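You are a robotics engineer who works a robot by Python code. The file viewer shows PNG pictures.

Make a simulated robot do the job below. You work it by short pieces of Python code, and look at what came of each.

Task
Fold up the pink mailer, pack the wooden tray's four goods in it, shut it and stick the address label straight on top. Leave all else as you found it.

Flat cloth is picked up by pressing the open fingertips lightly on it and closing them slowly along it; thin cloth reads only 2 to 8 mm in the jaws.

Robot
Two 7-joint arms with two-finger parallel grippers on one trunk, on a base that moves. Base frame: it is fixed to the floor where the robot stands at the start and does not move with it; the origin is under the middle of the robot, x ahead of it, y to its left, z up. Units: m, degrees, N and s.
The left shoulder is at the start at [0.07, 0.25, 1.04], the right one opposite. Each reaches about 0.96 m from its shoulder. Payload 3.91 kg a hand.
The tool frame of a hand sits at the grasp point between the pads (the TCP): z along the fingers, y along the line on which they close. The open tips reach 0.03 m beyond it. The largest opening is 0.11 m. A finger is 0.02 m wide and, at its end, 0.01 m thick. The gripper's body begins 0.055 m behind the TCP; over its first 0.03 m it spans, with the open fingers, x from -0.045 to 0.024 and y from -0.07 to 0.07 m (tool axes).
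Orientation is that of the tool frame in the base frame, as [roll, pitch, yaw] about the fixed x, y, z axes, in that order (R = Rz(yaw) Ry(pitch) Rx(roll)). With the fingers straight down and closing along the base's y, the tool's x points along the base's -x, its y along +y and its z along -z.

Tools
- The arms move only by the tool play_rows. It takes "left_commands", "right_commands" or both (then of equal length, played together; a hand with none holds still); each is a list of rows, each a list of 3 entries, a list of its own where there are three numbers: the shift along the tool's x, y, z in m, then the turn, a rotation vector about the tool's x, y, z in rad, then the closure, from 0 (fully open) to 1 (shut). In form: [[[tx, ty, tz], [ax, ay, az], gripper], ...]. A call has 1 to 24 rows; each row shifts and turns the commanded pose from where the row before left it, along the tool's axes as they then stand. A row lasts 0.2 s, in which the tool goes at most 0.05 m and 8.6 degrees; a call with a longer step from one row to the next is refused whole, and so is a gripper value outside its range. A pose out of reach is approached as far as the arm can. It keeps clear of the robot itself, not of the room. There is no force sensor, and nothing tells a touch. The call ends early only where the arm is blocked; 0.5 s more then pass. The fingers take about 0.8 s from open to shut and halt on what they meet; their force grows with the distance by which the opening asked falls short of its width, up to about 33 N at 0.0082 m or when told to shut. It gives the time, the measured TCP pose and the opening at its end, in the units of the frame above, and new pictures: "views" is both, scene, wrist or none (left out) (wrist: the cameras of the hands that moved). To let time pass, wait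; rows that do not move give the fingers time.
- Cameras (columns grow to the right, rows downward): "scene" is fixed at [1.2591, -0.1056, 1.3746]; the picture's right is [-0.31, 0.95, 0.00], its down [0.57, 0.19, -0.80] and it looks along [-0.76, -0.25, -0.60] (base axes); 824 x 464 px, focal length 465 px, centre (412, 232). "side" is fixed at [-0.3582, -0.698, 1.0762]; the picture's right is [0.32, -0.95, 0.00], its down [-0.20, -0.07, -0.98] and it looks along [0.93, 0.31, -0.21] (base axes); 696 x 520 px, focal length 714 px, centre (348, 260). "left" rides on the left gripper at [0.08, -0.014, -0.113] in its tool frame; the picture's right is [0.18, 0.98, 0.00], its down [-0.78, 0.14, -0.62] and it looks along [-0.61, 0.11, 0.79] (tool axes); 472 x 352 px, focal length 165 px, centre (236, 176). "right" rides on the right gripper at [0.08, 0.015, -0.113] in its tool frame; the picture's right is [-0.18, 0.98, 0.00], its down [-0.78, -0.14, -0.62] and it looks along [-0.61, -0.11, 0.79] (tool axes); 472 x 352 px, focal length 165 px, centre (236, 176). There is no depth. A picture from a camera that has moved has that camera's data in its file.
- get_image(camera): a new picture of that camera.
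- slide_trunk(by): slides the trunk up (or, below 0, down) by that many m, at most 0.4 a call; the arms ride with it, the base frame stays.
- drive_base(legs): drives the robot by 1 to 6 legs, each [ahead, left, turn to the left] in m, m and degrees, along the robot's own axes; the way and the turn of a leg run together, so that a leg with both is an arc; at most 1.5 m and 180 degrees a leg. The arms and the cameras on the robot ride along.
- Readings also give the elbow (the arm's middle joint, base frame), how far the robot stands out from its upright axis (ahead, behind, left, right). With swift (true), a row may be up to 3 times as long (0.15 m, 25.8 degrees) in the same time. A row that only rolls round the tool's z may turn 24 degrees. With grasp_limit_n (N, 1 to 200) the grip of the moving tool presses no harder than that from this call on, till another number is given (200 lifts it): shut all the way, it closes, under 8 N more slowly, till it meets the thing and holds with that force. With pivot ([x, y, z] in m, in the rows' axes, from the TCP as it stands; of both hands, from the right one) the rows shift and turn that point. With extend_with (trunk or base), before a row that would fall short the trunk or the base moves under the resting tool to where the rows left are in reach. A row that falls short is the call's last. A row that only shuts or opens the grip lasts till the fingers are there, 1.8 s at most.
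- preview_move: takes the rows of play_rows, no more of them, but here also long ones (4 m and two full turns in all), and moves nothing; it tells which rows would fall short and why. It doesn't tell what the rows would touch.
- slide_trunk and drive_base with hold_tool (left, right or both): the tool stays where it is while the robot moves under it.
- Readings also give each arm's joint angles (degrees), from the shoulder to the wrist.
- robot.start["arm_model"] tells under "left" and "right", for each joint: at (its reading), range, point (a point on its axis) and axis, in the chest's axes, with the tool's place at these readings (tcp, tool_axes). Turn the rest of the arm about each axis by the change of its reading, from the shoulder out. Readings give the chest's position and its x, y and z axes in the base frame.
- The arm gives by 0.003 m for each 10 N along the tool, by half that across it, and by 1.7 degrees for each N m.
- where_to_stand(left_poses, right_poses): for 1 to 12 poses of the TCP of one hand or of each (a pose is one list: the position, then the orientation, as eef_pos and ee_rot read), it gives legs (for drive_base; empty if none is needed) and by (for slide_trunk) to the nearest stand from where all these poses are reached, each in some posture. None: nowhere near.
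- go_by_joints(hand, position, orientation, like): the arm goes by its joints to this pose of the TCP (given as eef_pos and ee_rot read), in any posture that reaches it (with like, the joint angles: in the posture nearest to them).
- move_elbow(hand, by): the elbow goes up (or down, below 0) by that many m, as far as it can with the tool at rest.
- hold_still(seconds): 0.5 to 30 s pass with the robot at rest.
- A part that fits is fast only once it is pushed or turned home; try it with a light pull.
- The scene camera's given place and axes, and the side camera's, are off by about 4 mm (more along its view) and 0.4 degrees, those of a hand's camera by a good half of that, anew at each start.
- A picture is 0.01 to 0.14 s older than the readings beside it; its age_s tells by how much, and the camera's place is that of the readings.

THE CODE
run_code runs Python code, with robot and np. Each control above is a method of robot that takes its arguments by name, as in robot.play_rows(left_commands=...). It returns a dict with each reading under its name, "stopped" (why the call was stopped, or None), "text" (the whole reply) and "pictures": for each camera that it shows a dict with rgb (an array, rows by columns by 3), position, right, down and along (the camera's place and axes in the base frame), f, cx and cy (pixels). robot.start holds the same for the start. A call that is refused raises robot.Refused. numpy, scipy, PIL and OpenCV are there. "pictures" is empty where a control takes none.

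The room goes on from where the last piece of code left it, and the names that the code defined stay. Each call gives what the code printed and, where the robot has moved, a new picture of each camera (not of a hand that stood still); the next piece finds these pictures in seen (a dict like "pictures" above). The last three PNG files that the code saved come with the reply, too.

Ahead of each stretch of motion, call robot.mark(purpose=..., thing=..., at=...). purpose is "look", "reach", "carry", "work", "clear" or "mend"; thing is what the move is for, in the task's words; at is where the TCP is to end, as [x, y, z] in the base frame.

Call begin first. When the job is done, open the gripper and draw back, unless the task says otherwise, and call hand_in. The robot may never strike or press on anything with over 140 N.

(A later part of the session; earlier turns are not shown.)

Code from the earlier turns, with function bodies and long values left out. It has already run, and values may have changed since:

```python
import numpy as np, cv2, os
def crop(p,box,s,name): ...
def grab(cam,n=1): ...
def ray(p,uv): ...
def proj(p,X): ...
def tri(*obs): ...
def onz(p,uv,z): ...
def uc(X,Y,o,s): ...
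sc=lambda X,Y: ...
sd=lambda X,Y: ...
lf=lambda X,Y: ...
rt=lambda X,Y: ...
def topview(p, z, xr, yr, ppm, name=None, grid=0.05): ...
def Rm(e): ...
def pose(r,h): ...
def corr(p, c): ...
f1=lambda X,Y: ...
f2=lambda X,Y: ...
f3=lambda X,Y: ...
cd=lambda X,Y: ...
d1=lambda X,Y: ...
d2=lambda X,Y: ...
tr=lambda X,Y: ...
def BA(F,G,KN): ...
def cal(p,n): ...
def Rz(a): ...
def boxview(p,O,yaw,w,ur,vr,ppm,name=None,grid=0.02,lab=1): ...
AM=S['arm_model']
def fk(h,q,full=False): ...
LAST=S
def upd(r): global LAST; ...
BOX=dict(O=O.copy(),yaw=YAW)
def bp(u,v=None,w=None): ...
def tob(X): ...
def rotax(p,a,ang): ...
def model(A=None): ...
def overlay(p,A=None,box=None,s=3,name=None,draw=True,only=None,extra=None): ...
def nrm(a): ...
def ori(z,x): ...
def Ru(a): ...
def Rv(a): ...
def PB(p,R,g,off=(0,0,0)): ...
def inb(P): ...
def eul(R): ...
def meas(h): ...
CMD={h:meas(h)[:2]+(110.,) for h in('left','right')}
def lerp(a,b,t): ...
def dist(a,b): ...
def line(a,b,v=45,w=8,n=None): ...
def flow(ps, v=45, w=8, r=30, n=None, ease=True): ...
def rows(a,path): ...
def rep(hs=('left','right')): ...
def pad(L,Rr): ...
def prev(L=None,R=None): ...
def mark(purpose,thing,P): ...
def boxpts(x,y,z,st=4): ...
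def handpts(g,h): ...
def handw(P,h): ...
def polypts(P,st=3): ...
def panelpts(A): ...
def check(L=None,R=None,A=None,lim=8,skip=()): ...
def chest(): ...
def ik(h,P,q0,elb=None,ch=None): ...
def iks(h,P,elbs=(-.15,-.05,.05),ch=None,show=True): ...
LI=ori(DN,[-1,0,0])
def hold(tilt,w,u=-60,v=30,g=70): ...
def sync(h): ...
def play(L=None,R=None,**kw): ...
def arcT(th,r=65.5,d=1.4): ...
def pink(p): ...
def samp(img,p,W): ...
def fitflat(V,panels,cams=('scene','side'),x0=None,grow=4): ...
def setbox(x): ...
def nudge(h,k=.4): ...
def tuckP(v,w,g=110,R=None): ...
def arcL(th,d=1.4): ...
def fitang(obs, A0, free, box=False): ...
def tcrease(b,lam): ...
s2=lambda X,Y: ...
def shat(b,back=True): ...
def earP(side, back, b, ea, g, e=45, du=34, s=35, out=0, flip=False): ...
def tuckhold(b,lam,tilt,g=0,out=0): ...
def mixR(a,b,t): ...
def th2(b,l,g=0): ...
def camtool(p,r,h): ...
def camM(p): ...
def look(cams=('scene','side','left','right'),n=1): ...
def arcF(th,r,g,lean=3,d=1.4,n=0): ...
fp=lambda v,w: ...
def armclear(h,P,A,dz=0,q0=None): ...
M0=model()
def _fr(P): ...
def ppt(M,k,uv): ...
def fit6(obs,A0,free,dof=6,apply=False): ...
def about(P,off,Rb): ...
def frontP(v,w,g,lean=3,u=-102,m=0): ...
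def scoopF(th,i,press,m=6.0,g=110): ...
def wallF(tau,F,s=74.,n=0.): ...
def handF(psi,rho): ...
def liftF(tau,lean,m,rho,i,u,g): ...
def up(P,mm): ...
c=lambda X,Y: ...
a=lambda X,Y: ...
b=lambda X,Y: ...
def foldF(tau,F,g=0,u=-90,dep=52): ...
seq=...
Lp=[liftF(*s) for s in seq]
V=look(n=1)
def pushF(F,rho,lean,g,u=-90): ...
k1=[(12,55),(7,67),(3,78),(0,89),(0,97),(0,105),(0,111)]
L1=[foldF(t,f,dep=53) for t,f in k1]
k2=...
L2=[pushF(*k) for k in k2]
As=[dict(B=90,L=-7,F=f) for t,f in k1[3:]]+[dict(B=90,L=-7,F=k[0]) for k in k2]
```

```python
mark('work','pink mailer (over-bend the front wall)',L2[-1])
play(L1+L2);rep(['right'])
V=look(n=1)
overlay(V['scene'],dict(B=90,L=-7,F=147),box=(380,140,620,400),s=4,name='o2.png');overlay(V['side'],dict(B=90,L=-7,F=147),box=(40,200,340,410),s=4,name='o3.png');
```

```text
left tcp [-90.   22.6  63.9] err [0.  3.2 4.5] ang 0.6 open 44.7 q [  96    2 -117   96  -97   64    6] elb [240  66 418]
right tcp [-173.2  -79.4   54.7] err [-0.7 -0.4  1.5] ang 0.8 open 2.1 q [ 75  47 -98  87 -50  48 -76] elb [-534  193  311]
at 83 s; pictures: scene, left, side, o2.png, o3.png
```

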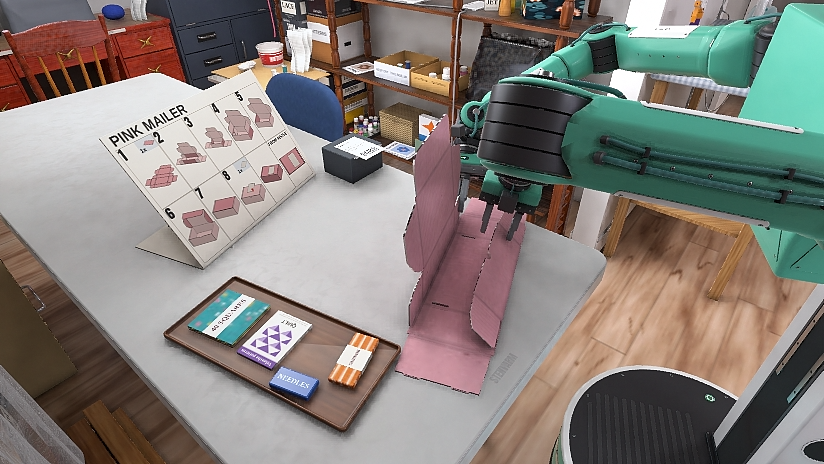

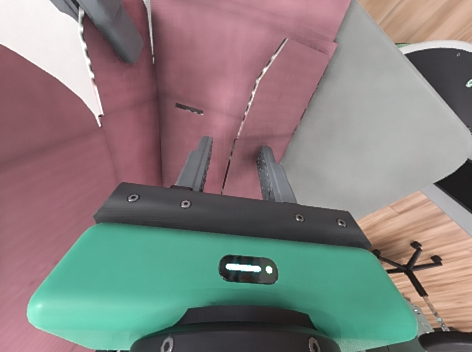

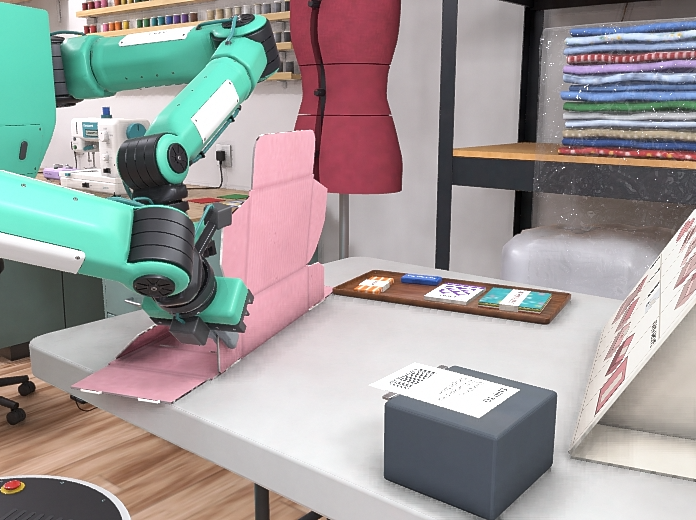

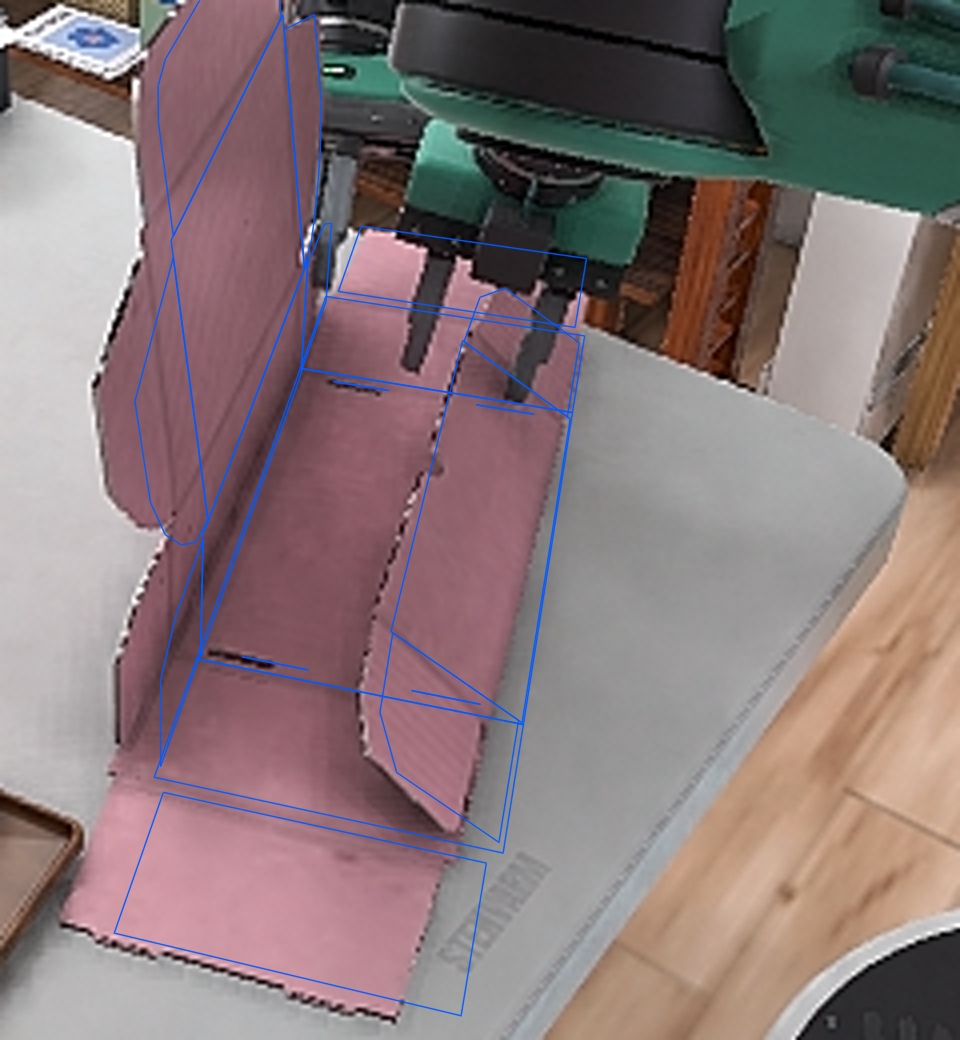

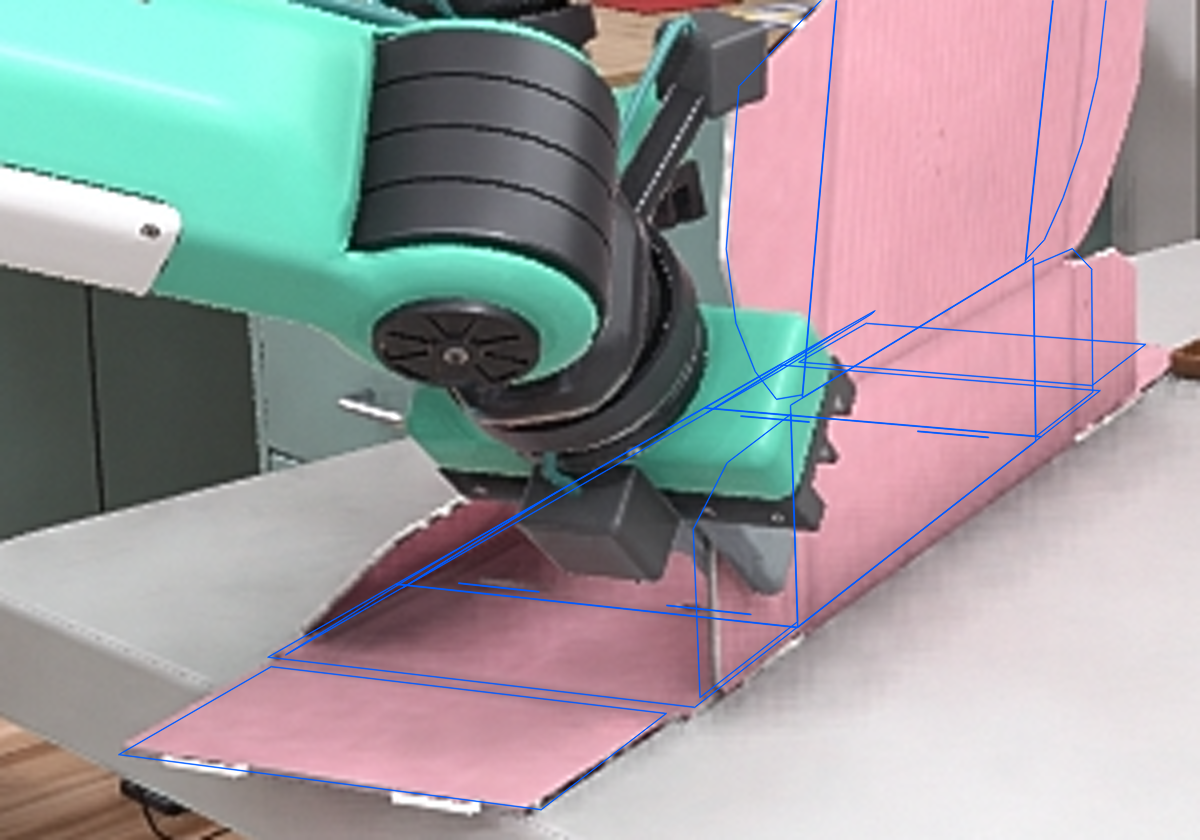

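```python
x=fitflat(V,['IL','IR','OL','OR'],x0=[5,3,-4]);setbox(x)
def holdL(w,u=68,v=0,g=60,lean=35): return PB((u,v,w),Rv(lean)@LI,g,off=(-10,0,30))
print(inb(holdL(0))[1])
Lp=flow([CMD['left'],pushF(118,52,5,50),pushF(92,66,0,56),PB((-70,55,125),LI,60),PB((30,10,135),Rv(20)@LI,60),holdL(45)],v=32,r=20)
check(Lp[4:],None,dict(B=90,L=-7,F=82),lim=8,skip=('EBR',))
mark('reach','pink mailer (floor panel, to hold it)',holdL(0))
play(Lp)
V=look(n=2)
x=fitflat(V,['IL','IR','OL','OR']);setbox(x)
overlay(V['scene'],dict(B=90,L=-7,F=80),box=(380,140,620,400),s=4,name='o2.png');overlay(V['side'],dict(B=90,L=-7,F=80),box=(40,200,340,410),s=4,name='o3.png');
```

```text
fit ('scene', 'side') [ 6.43  1.87 -3.4 ] med 0.0411
[[-0.8192 -0.     -0.5736]
 [ 0.      1.      0.    ]
 [ 0.5736  0.     -0.8192]]
clear: {'L-R': (136.6, 0)}
left tcp [77.7 -0.3 76.6] err [ 0.7 -0.3  1.3] ang 0.2 open 59.8 q [  82   42 -103  104  -77   45  -41] elb [487 192 342]
fit ('scene', 'side') [ 7.48  5.19 -3.5 ] med 0.04
at 86 s; pictures: scene, left, side, o2.png, o3.png
```

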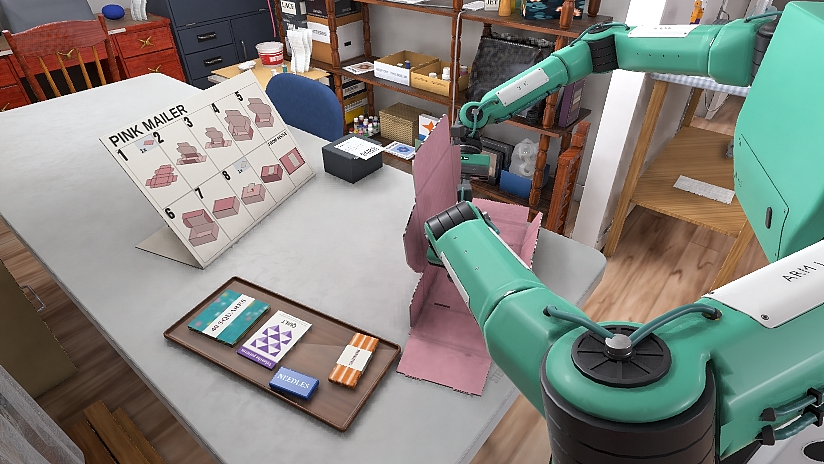

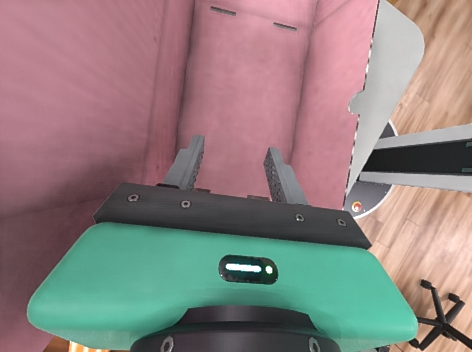

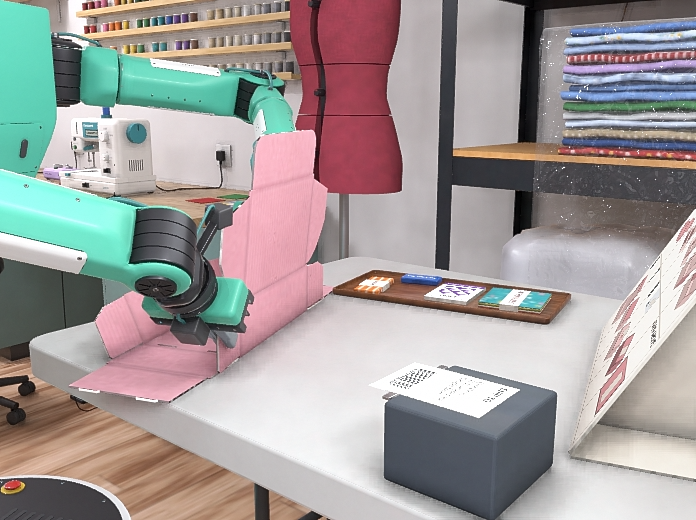

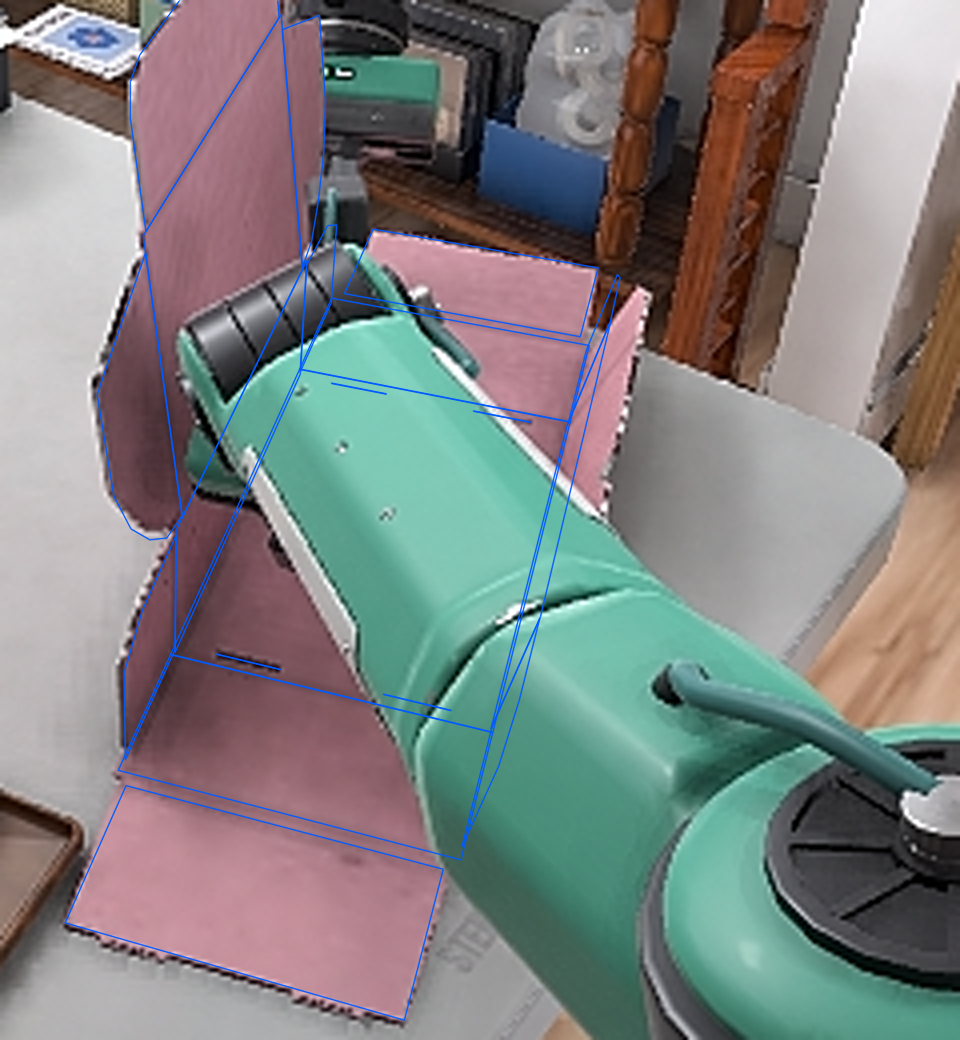

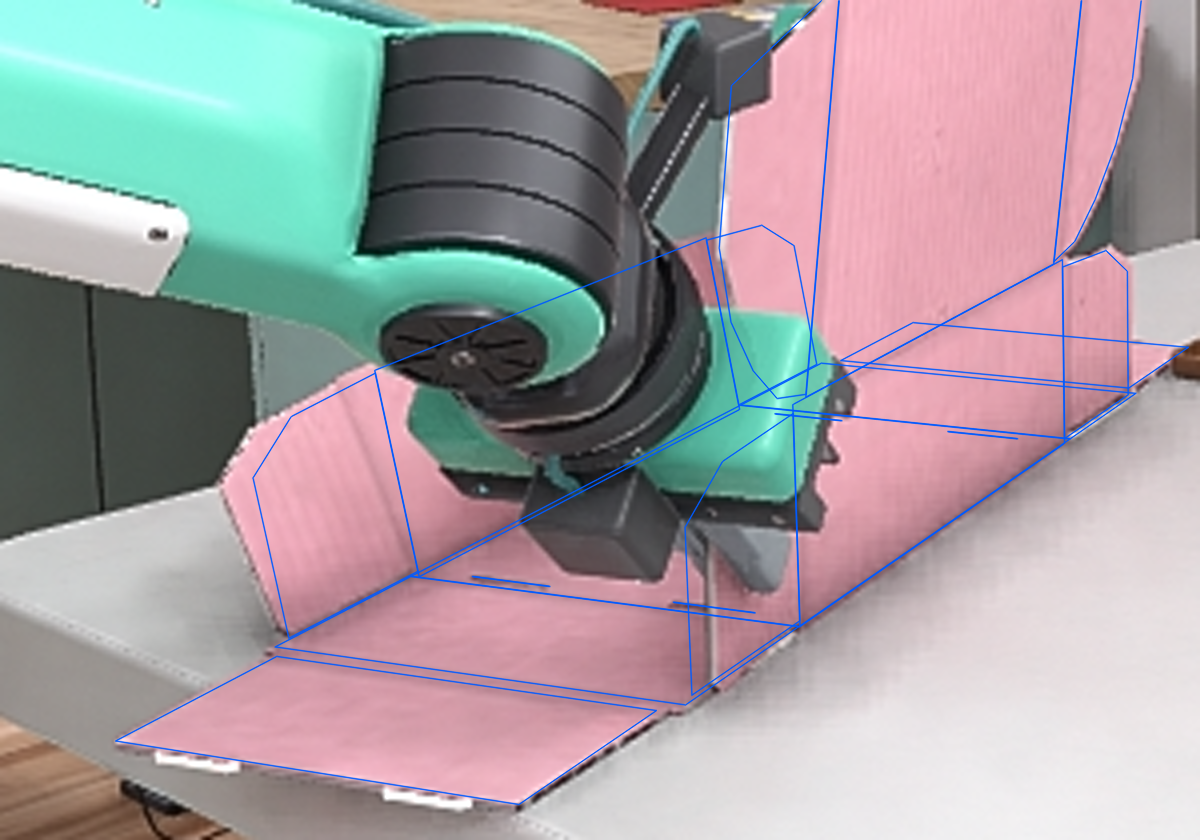

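```python
nudge('left',.5)
def holdL(w,u=62,v=0,g=60,lean=46): return PB((u,v,w),Rv(lean)@LI,g,off=(-10,0,30))
Lp=flow([CMD['left'],holdL(8)],v=20,w=6)+line(holdL(8),holdL(-5),n=2)
check(Lp,None,dict(B=90,L=-7,F=70),lim=8,skip=('EBR',))
mark('reach','pink mailer (floor panel, to hold it)',Lp[-1])
play(Lp)
piv=bp(-113.5,-75,0);sh=Rz(BOX['yaw'])@np.array([-.006,.006,0]);da=3.5
def moved(P,t,rot=True): return (piv+Rz(da*t)@(P[0]-piv)+sh*t,Rz(da*t)@P[1],P[2]) if rot else (P[0]+sh*t,P[1],P[2])
Lp=[moved(CMD['left'],t) for t in(.25,.6,.9,1)];Rp=[moved(CMD['right'],t,False) for t in(.25,.6,.9,1)]
mark('mend','pink mailer (turn it clear of the tray)',Lp[-1])
play(Lp,Rp)
BOX['O']=piv+Rz(da)@(BOX['O']-piv)+sh;BOX['yaw']+=da
V=look(n=2)
x=fitflat(V,['IL','IR','OL','OR']);setbox(x)
overlay(V['scene'],dict(B=90,L=-7,F=70),box=(380,140,620,400),s=4,name='o2.png');overlay(V['side'],dict(B=90,L=-7,F=70),box=(40,200,340,410),s=4,name='o3.png');
overlay(V['left'],dict(B=90,L=-7,F=70),box=(0,0,472,220),s=3,name='o1.png');
```

```text
clear: {'L-R': (196.1, 2), ('L', 'f+', 'table'): (-2.5, 5), ('L', 'f-', 'table'): (-2.5, 5), ('L', 'f+', 'base'): (1.0, 5), ('L', 'f-', 'base'): (1.0, 5)}
left tcp [76.8 -0.3 28.2] err [ 0.1 -0.3  5.2] ang 0.5 open 59.5 q [ 71  44 -98  99 -67  38 -59] elb [493 209 284]
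left tcp [65.3 16.7 26.8] err [-0.4 -0.8  3.8] ang 0.9 open 59.5 q [  72   45 -101  104  -73   32  -51] elb [498 216 290]
right tcp [-176.2  -74.5   54.1] err [2.8 1.3 0.9] ang 0.1 open 2.1 q [ 75  48 -98  88 -50  48 -77] elb [-552  172  309]
fit ('scene', 'side') [ 5.9   7.37 -5.03] med 0.0343
at 89 s; pictures: scene, right, left, side, o2.png, o3.png, o1.png
```

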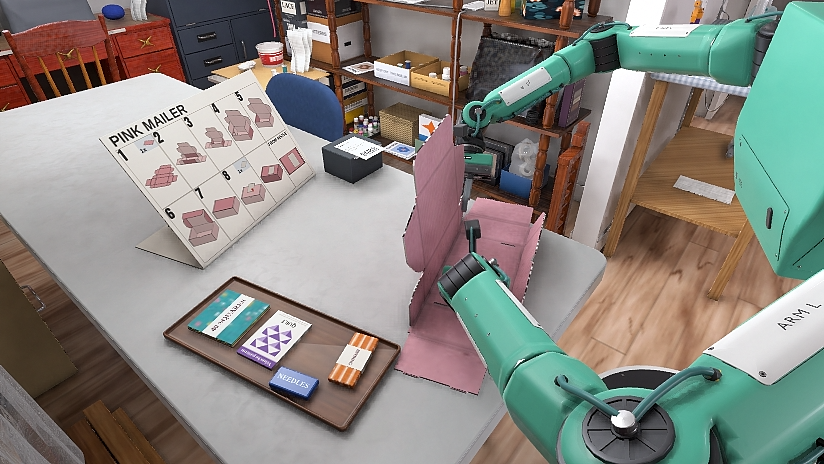

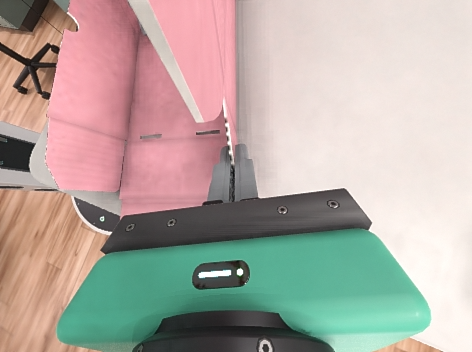

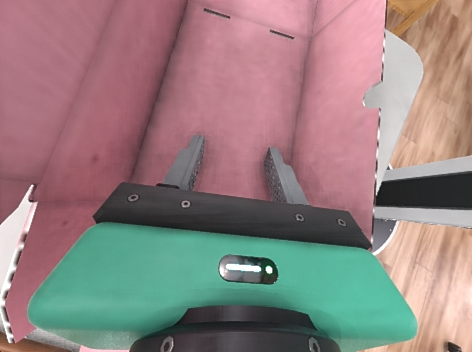

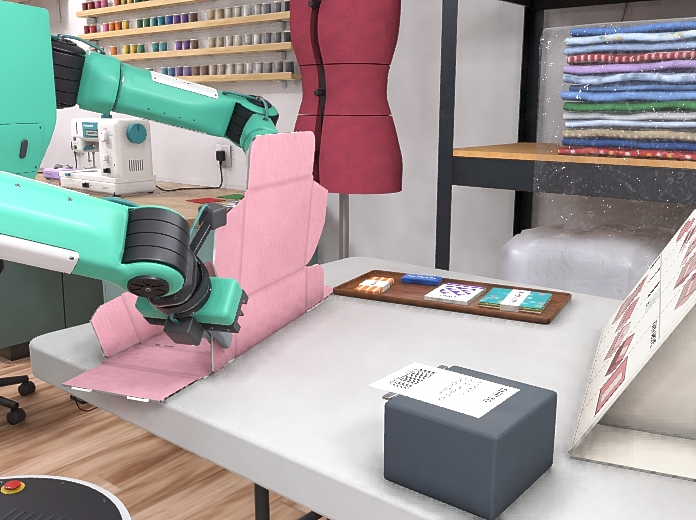

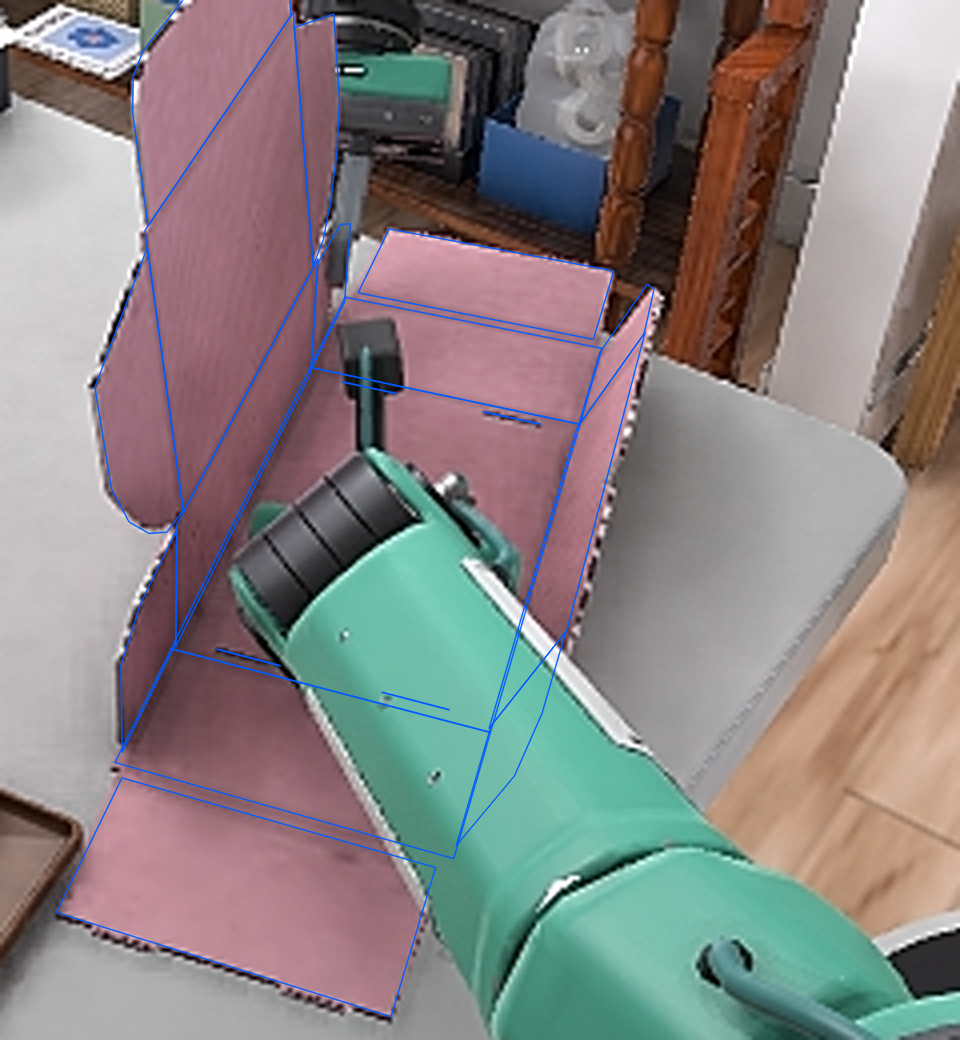

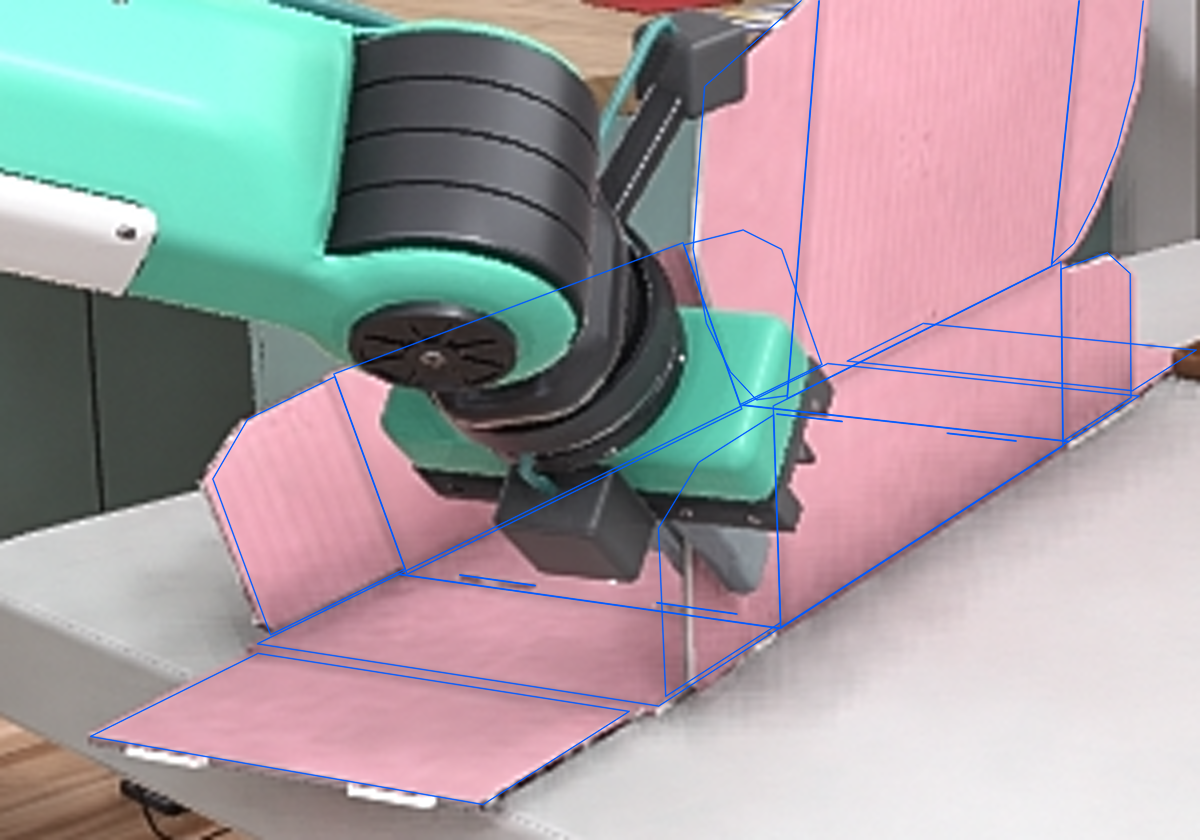

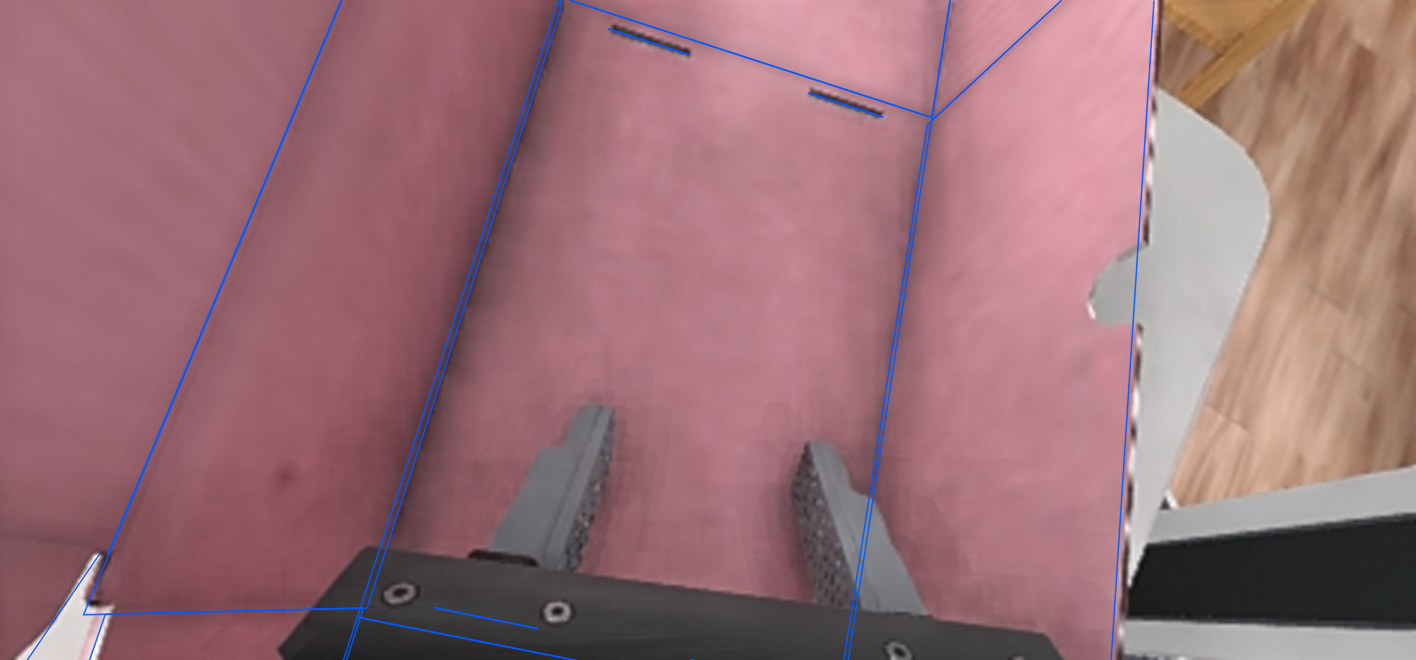

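```python
print(BOX)
rep()
```

```text
{'O': array([ 0.5564, -0.2049,  0.7525]), 'yaw': np.float64(-2.3840837551033807)}
left tcp [66.5 16.3 26.8] err [-0.4 -0.8  3.8] ang 0.9 open 59.5 q [  72   45 -101  104  -73   32  -51] elb [494 227 290]
right tcp [-172.5  -81.3   54.1] err [2.8 1.3 0.9] ang 0.1 open 2.1 q [ 75  48 -98  88 -50  48 -77] elb [-554  155  309]
at 89 s; pictures: none, as the robot has not moved
```

```python
V=look()
A=dict(F=68,B=90,L=-7,EBR=-7)
overlay(V['scene'],A,(150,60,600,400),2.4,'a.png')
overlay(V['side'],A,(150,100,696,460),2,'b.png')
from PIL import Image
im=np.concatenate([V['left']['rgb'],V['right']['rgb']],1)
Image.fromarray(im).resize((im.shape[1]*2,im.shape[0]*2),Image.LANCZOS).save('c.png')
```

```text
at 89 s; pictures: a.png, b.png, c.png
```

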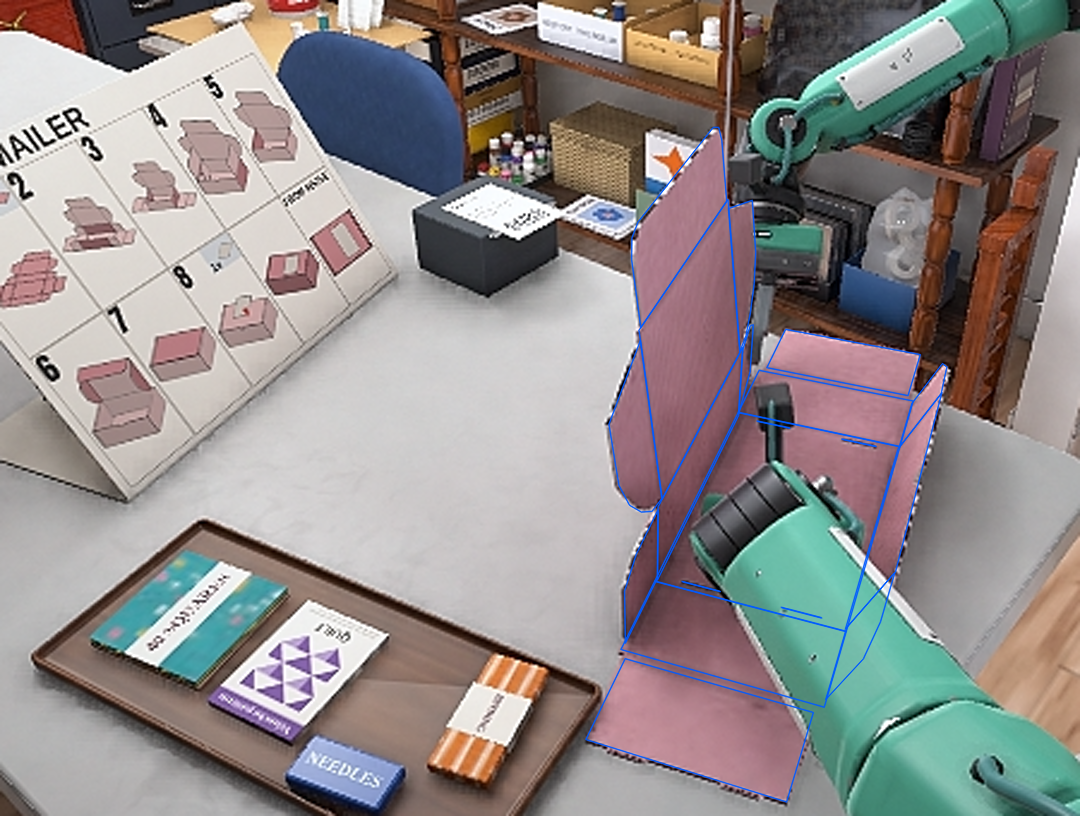

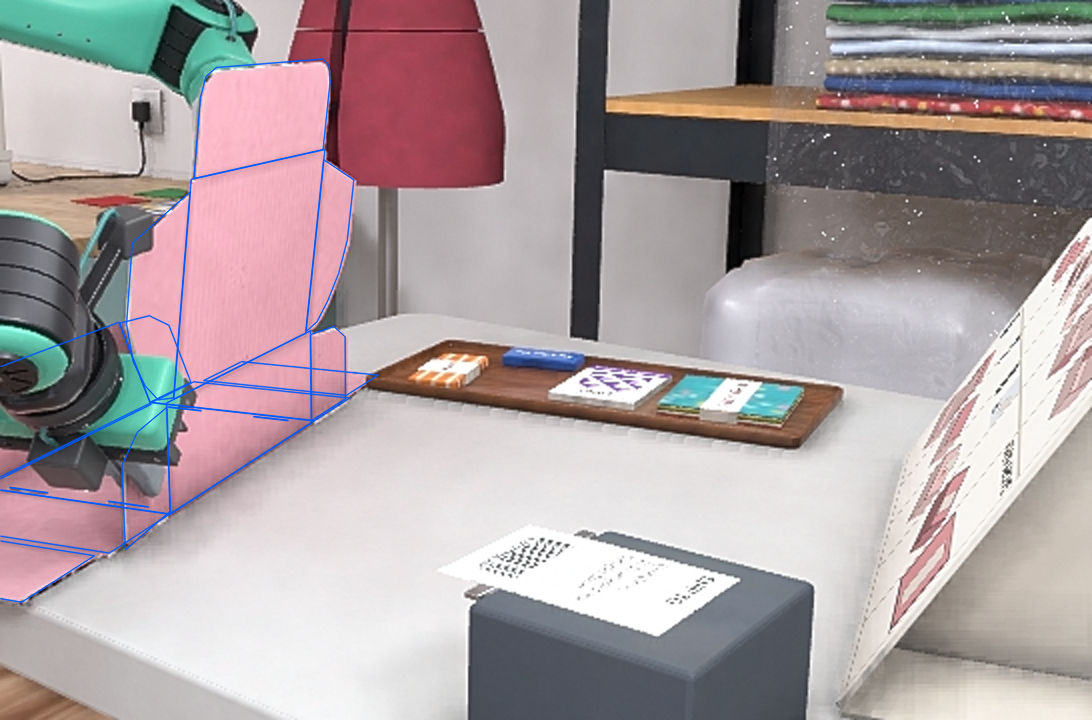

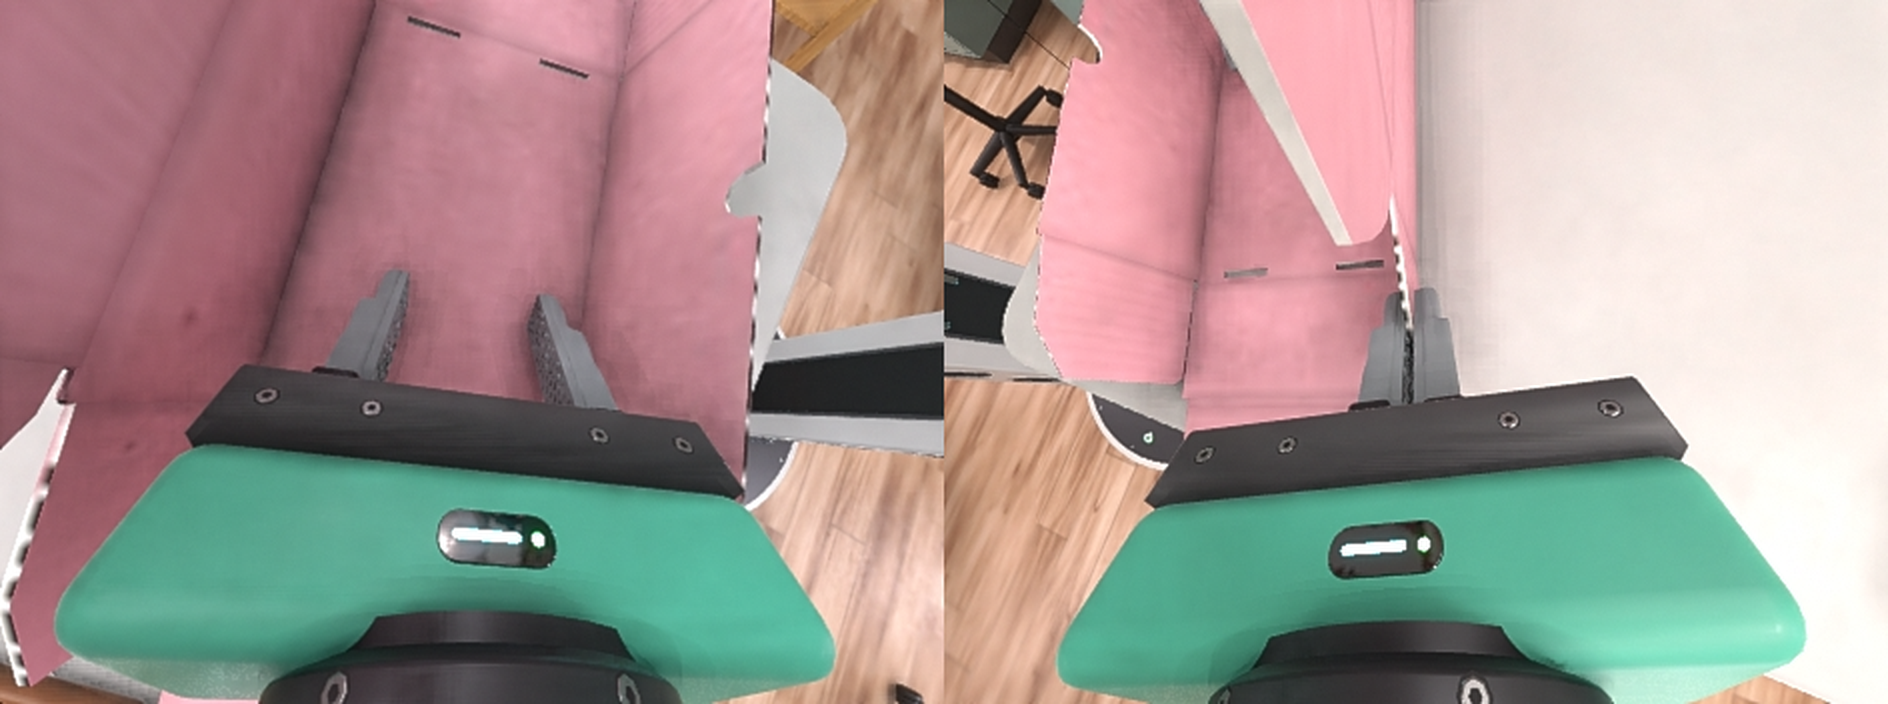

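```python
print(inb(CMD['right']));print(inb(CMD['left']))
print(LAST['text'])
crop(V['scene'],(140,60,330,290),5,'a.png')
```

```text
(array([-175.278 ,  -82.6309,   53.2   ]), array([[ 0.6645,  0.1171,  0.738 ],
       [ 0.0661, -0.993 ,  0.098 ],
       [ 0.7443, -0.0163, -0.6676]]), 0.0)
(array([66.8835, 17.1011, 23.0331]), array([[-0.692 , -0.0877, -0.7166],
       [-0.0609,  0.9961, -0.0631],
       [ 0.7193,  0.    , -0.6947]]), 60.0)
time: 88.7
left_eef_pos: [0.6235, -0.1914, 0.7793]
left_ee_rot: [-179.9, -46.9, -177.7]
left_opening: 0.0595
left_joint angles: [71.8, 44.6, -100.7, 103.6, -72.6, 32.2, -50.6]
left_elbow: [1.0594, 0.0011, 1.0425]
right_eef_pos: [0.3806, -0.279, 0.8066]
right_ee_rot: [-178.5, -48.1, 3.1]
right_opening: 0.0021
right_joint angles: [74.8, 47.7, -97.6, 87.9, -49.7, 48.3, -76.6]
right_elbow: [0.009, -0.0274, 1.0617]
left joints allow a turn about the tool's z of: [120.0, -300.0]
right joints allow a turn about the tool's z of: [280.0, -100.0]
trunk travel left (down, up): [-0.572, 0.368]
robot x, y, heading: [0.5266, 0.335, -87.8]
stands out: [0.673, 0.29, 0.594, 0.61]
chest position: [0.5282, 0.3301, 1.1371]
chest axes: [[0.0342, -0.9994, -0.0034], [0.9994, 0.0342, -0.0001], [0.0002, -0.0034, 1.0]]
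at 89 s; pictures: a.png
```

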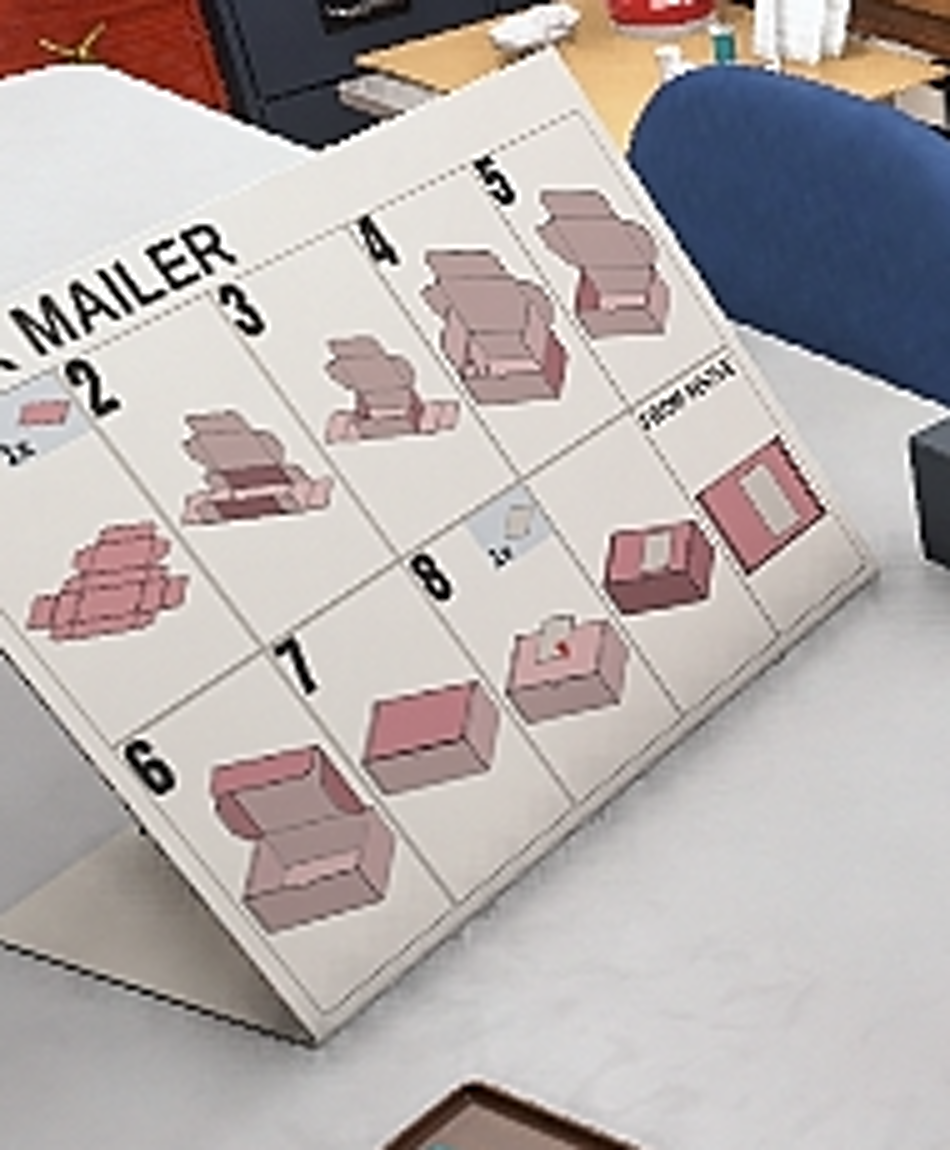

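```python
def pT(A,k):
    a=M0[k];b=model(A)[k];R=_fr(b)@_fr(a).T;return R,b[0]-R@a[0]
def ride(P,A1,A2,k,g=None):
    # hand pose P fixed to panel k, as the fold state goes from A1 to A2
    p,R,g0=inb(P);R1,t1=pT(A1,k);R2,t2=pT(A2,k);Q=R2@R1.T
    return PB(Q@(p-t1)+t2,Q@R,g0 if g is None else g)
def qpath(h,path,dz=0,step=2,ch=None):
    c,Rc=ch or chest();q=np.array(LAST[h+'_joint angles']);e=(chest()[1].T@(np.array(LAST[h+'_elbow'])-chest()[0]))[2]+dz
    for i,P in enumerate(path):
        q,er,el=ik(h,P,q,e,ch)
        if i%step==0 or i==len(path)-1: print(i,np.round(q).astype(int),'err %.1f'%er,np.round(el).astype(int))
print(np.array(AM['right']['range']).tolist())
A1=dict(F=68,B=90,L=-7,EBR=-7)
m=meas('right');G=(m[0],CMD['right'][1],0)
As=[{**A1,'B':np.interp(e,[-7,40],[90,85]),'EBR':e} for e in np.arange(-7,136,7.1)]
Rp=[ride(G,A1,a,'EBR') for a in As]
qpath('right',Rp)
check(None,Rp,As,lim=15,skip=('EBR',))
prev(None,Rp)
```

```text
[[-66.0, 170.0], [-23.0, 147.0], [-147.0, 147.0], [2.0, 144.0], [-164.0, 164.0], [-115.0, 115.0], [-172.0, 172.0]]
0 [ 75  47 -98  87 -49  48 -77] err 0.0 [-552  152  309]
2 [ 74  52 -98  96 -59  36 -58] err 0.0 [-575  174  309]
4 [ 73  54 -99 105 -84  27 -24] err 0.0 [-587  187  309]
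6 [  73   54 -100  112 -120   27   21] err 0.0 [-588  188  309]
8 [  74   52 -102  117 -146   38   57] err 0.0 [-576  176  309]
10 [  76   47 -105  121 -157   54   79] err 0.0 [-549  150  309]
12 [  77   39 -108  121 -158   69   95] err 0.0 [-508  119  309]
14 [  78   31 -108  118 -154   83  108] err 0.0 [-459   92  309]
16 [  79   24 -108  113 -147   94  119] err 0.0 [-409   73  309]
18 [  79   17 -108  105 -139  102  128] err 0.0 [-363   62  309]
20 [  80   11 -107   96 -131  107  136] err 0.0 [-324   56  309]
clear: {'L-R': (17.1, 20), ('L', 'f+', 'table'): (-2.5, 0), ('L', 'f+', 'base'): (0.5, 0), ('L', 'f-', 'table'): (-2.5, 0), ('L', 'f-', 'base'): (0.7, 20), ('L', 'body', 'F'): (11.4, 0), ('L', 'body', 'EFL'): (10.4, 20), ('R', 'cam', 'DR'): (13.8, 0), ('R', 'f-', 'B'): (13.7, 20)}
preview: every row is in reach
at 89 s; pictures: scene, side
```

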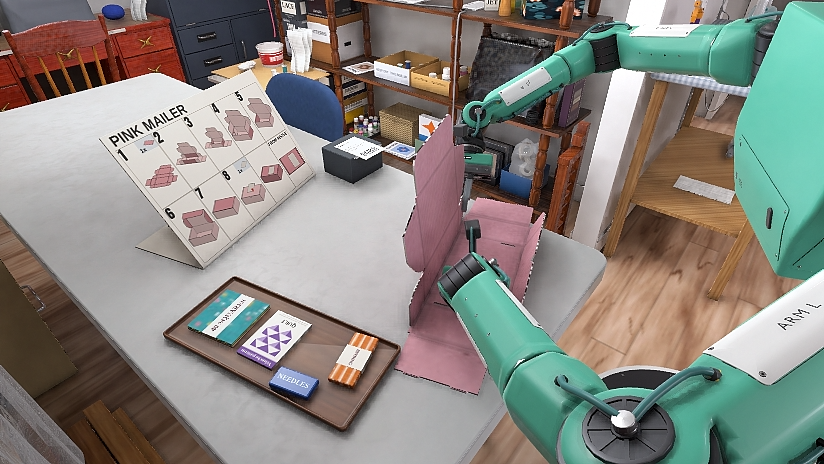

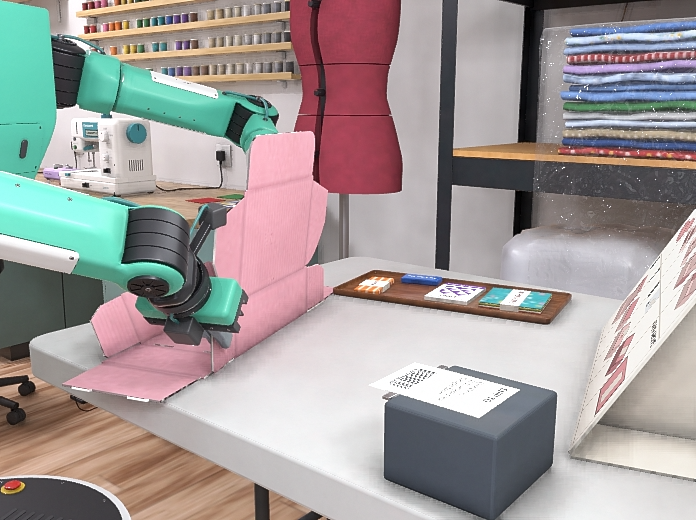

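```python
def earB(e): return {**A1,'B':np.interp(e,[-7,40],[90,85]),'EBR':e}
es=[-4,2]+list(np.arange(9.7,95,7.7))
Rp=[ride(G,A1,earB(e),'EBR') for e in es]
mark('work','pink mailer: right back ear',Rp[-1])
play(None,Rp)
V=look();A=earB(es[-1]);print(es[-1])
overlay(V['scene'],A,(360,120,600,400),3.5,'a.png')
overlay(V['side'],A,(40,120,400,420),3,'b.png')
im=np.concatenate([overlay(V['left'],A,s=2),overlay(V['right'],A,s=2)],1);Image.fromarray(im).save('c.png')
```

```text
right tcp [-107.7  -20.1   61.3] err [0.3 0.9 2.3] ang 0.7 open 2.1 q [  65   32  -93  118 -160   91   98] elb [-466  121  237]
94.39999999999999
at 92 s; pictures: scene, right, side, a.png, b.png, c.png
```

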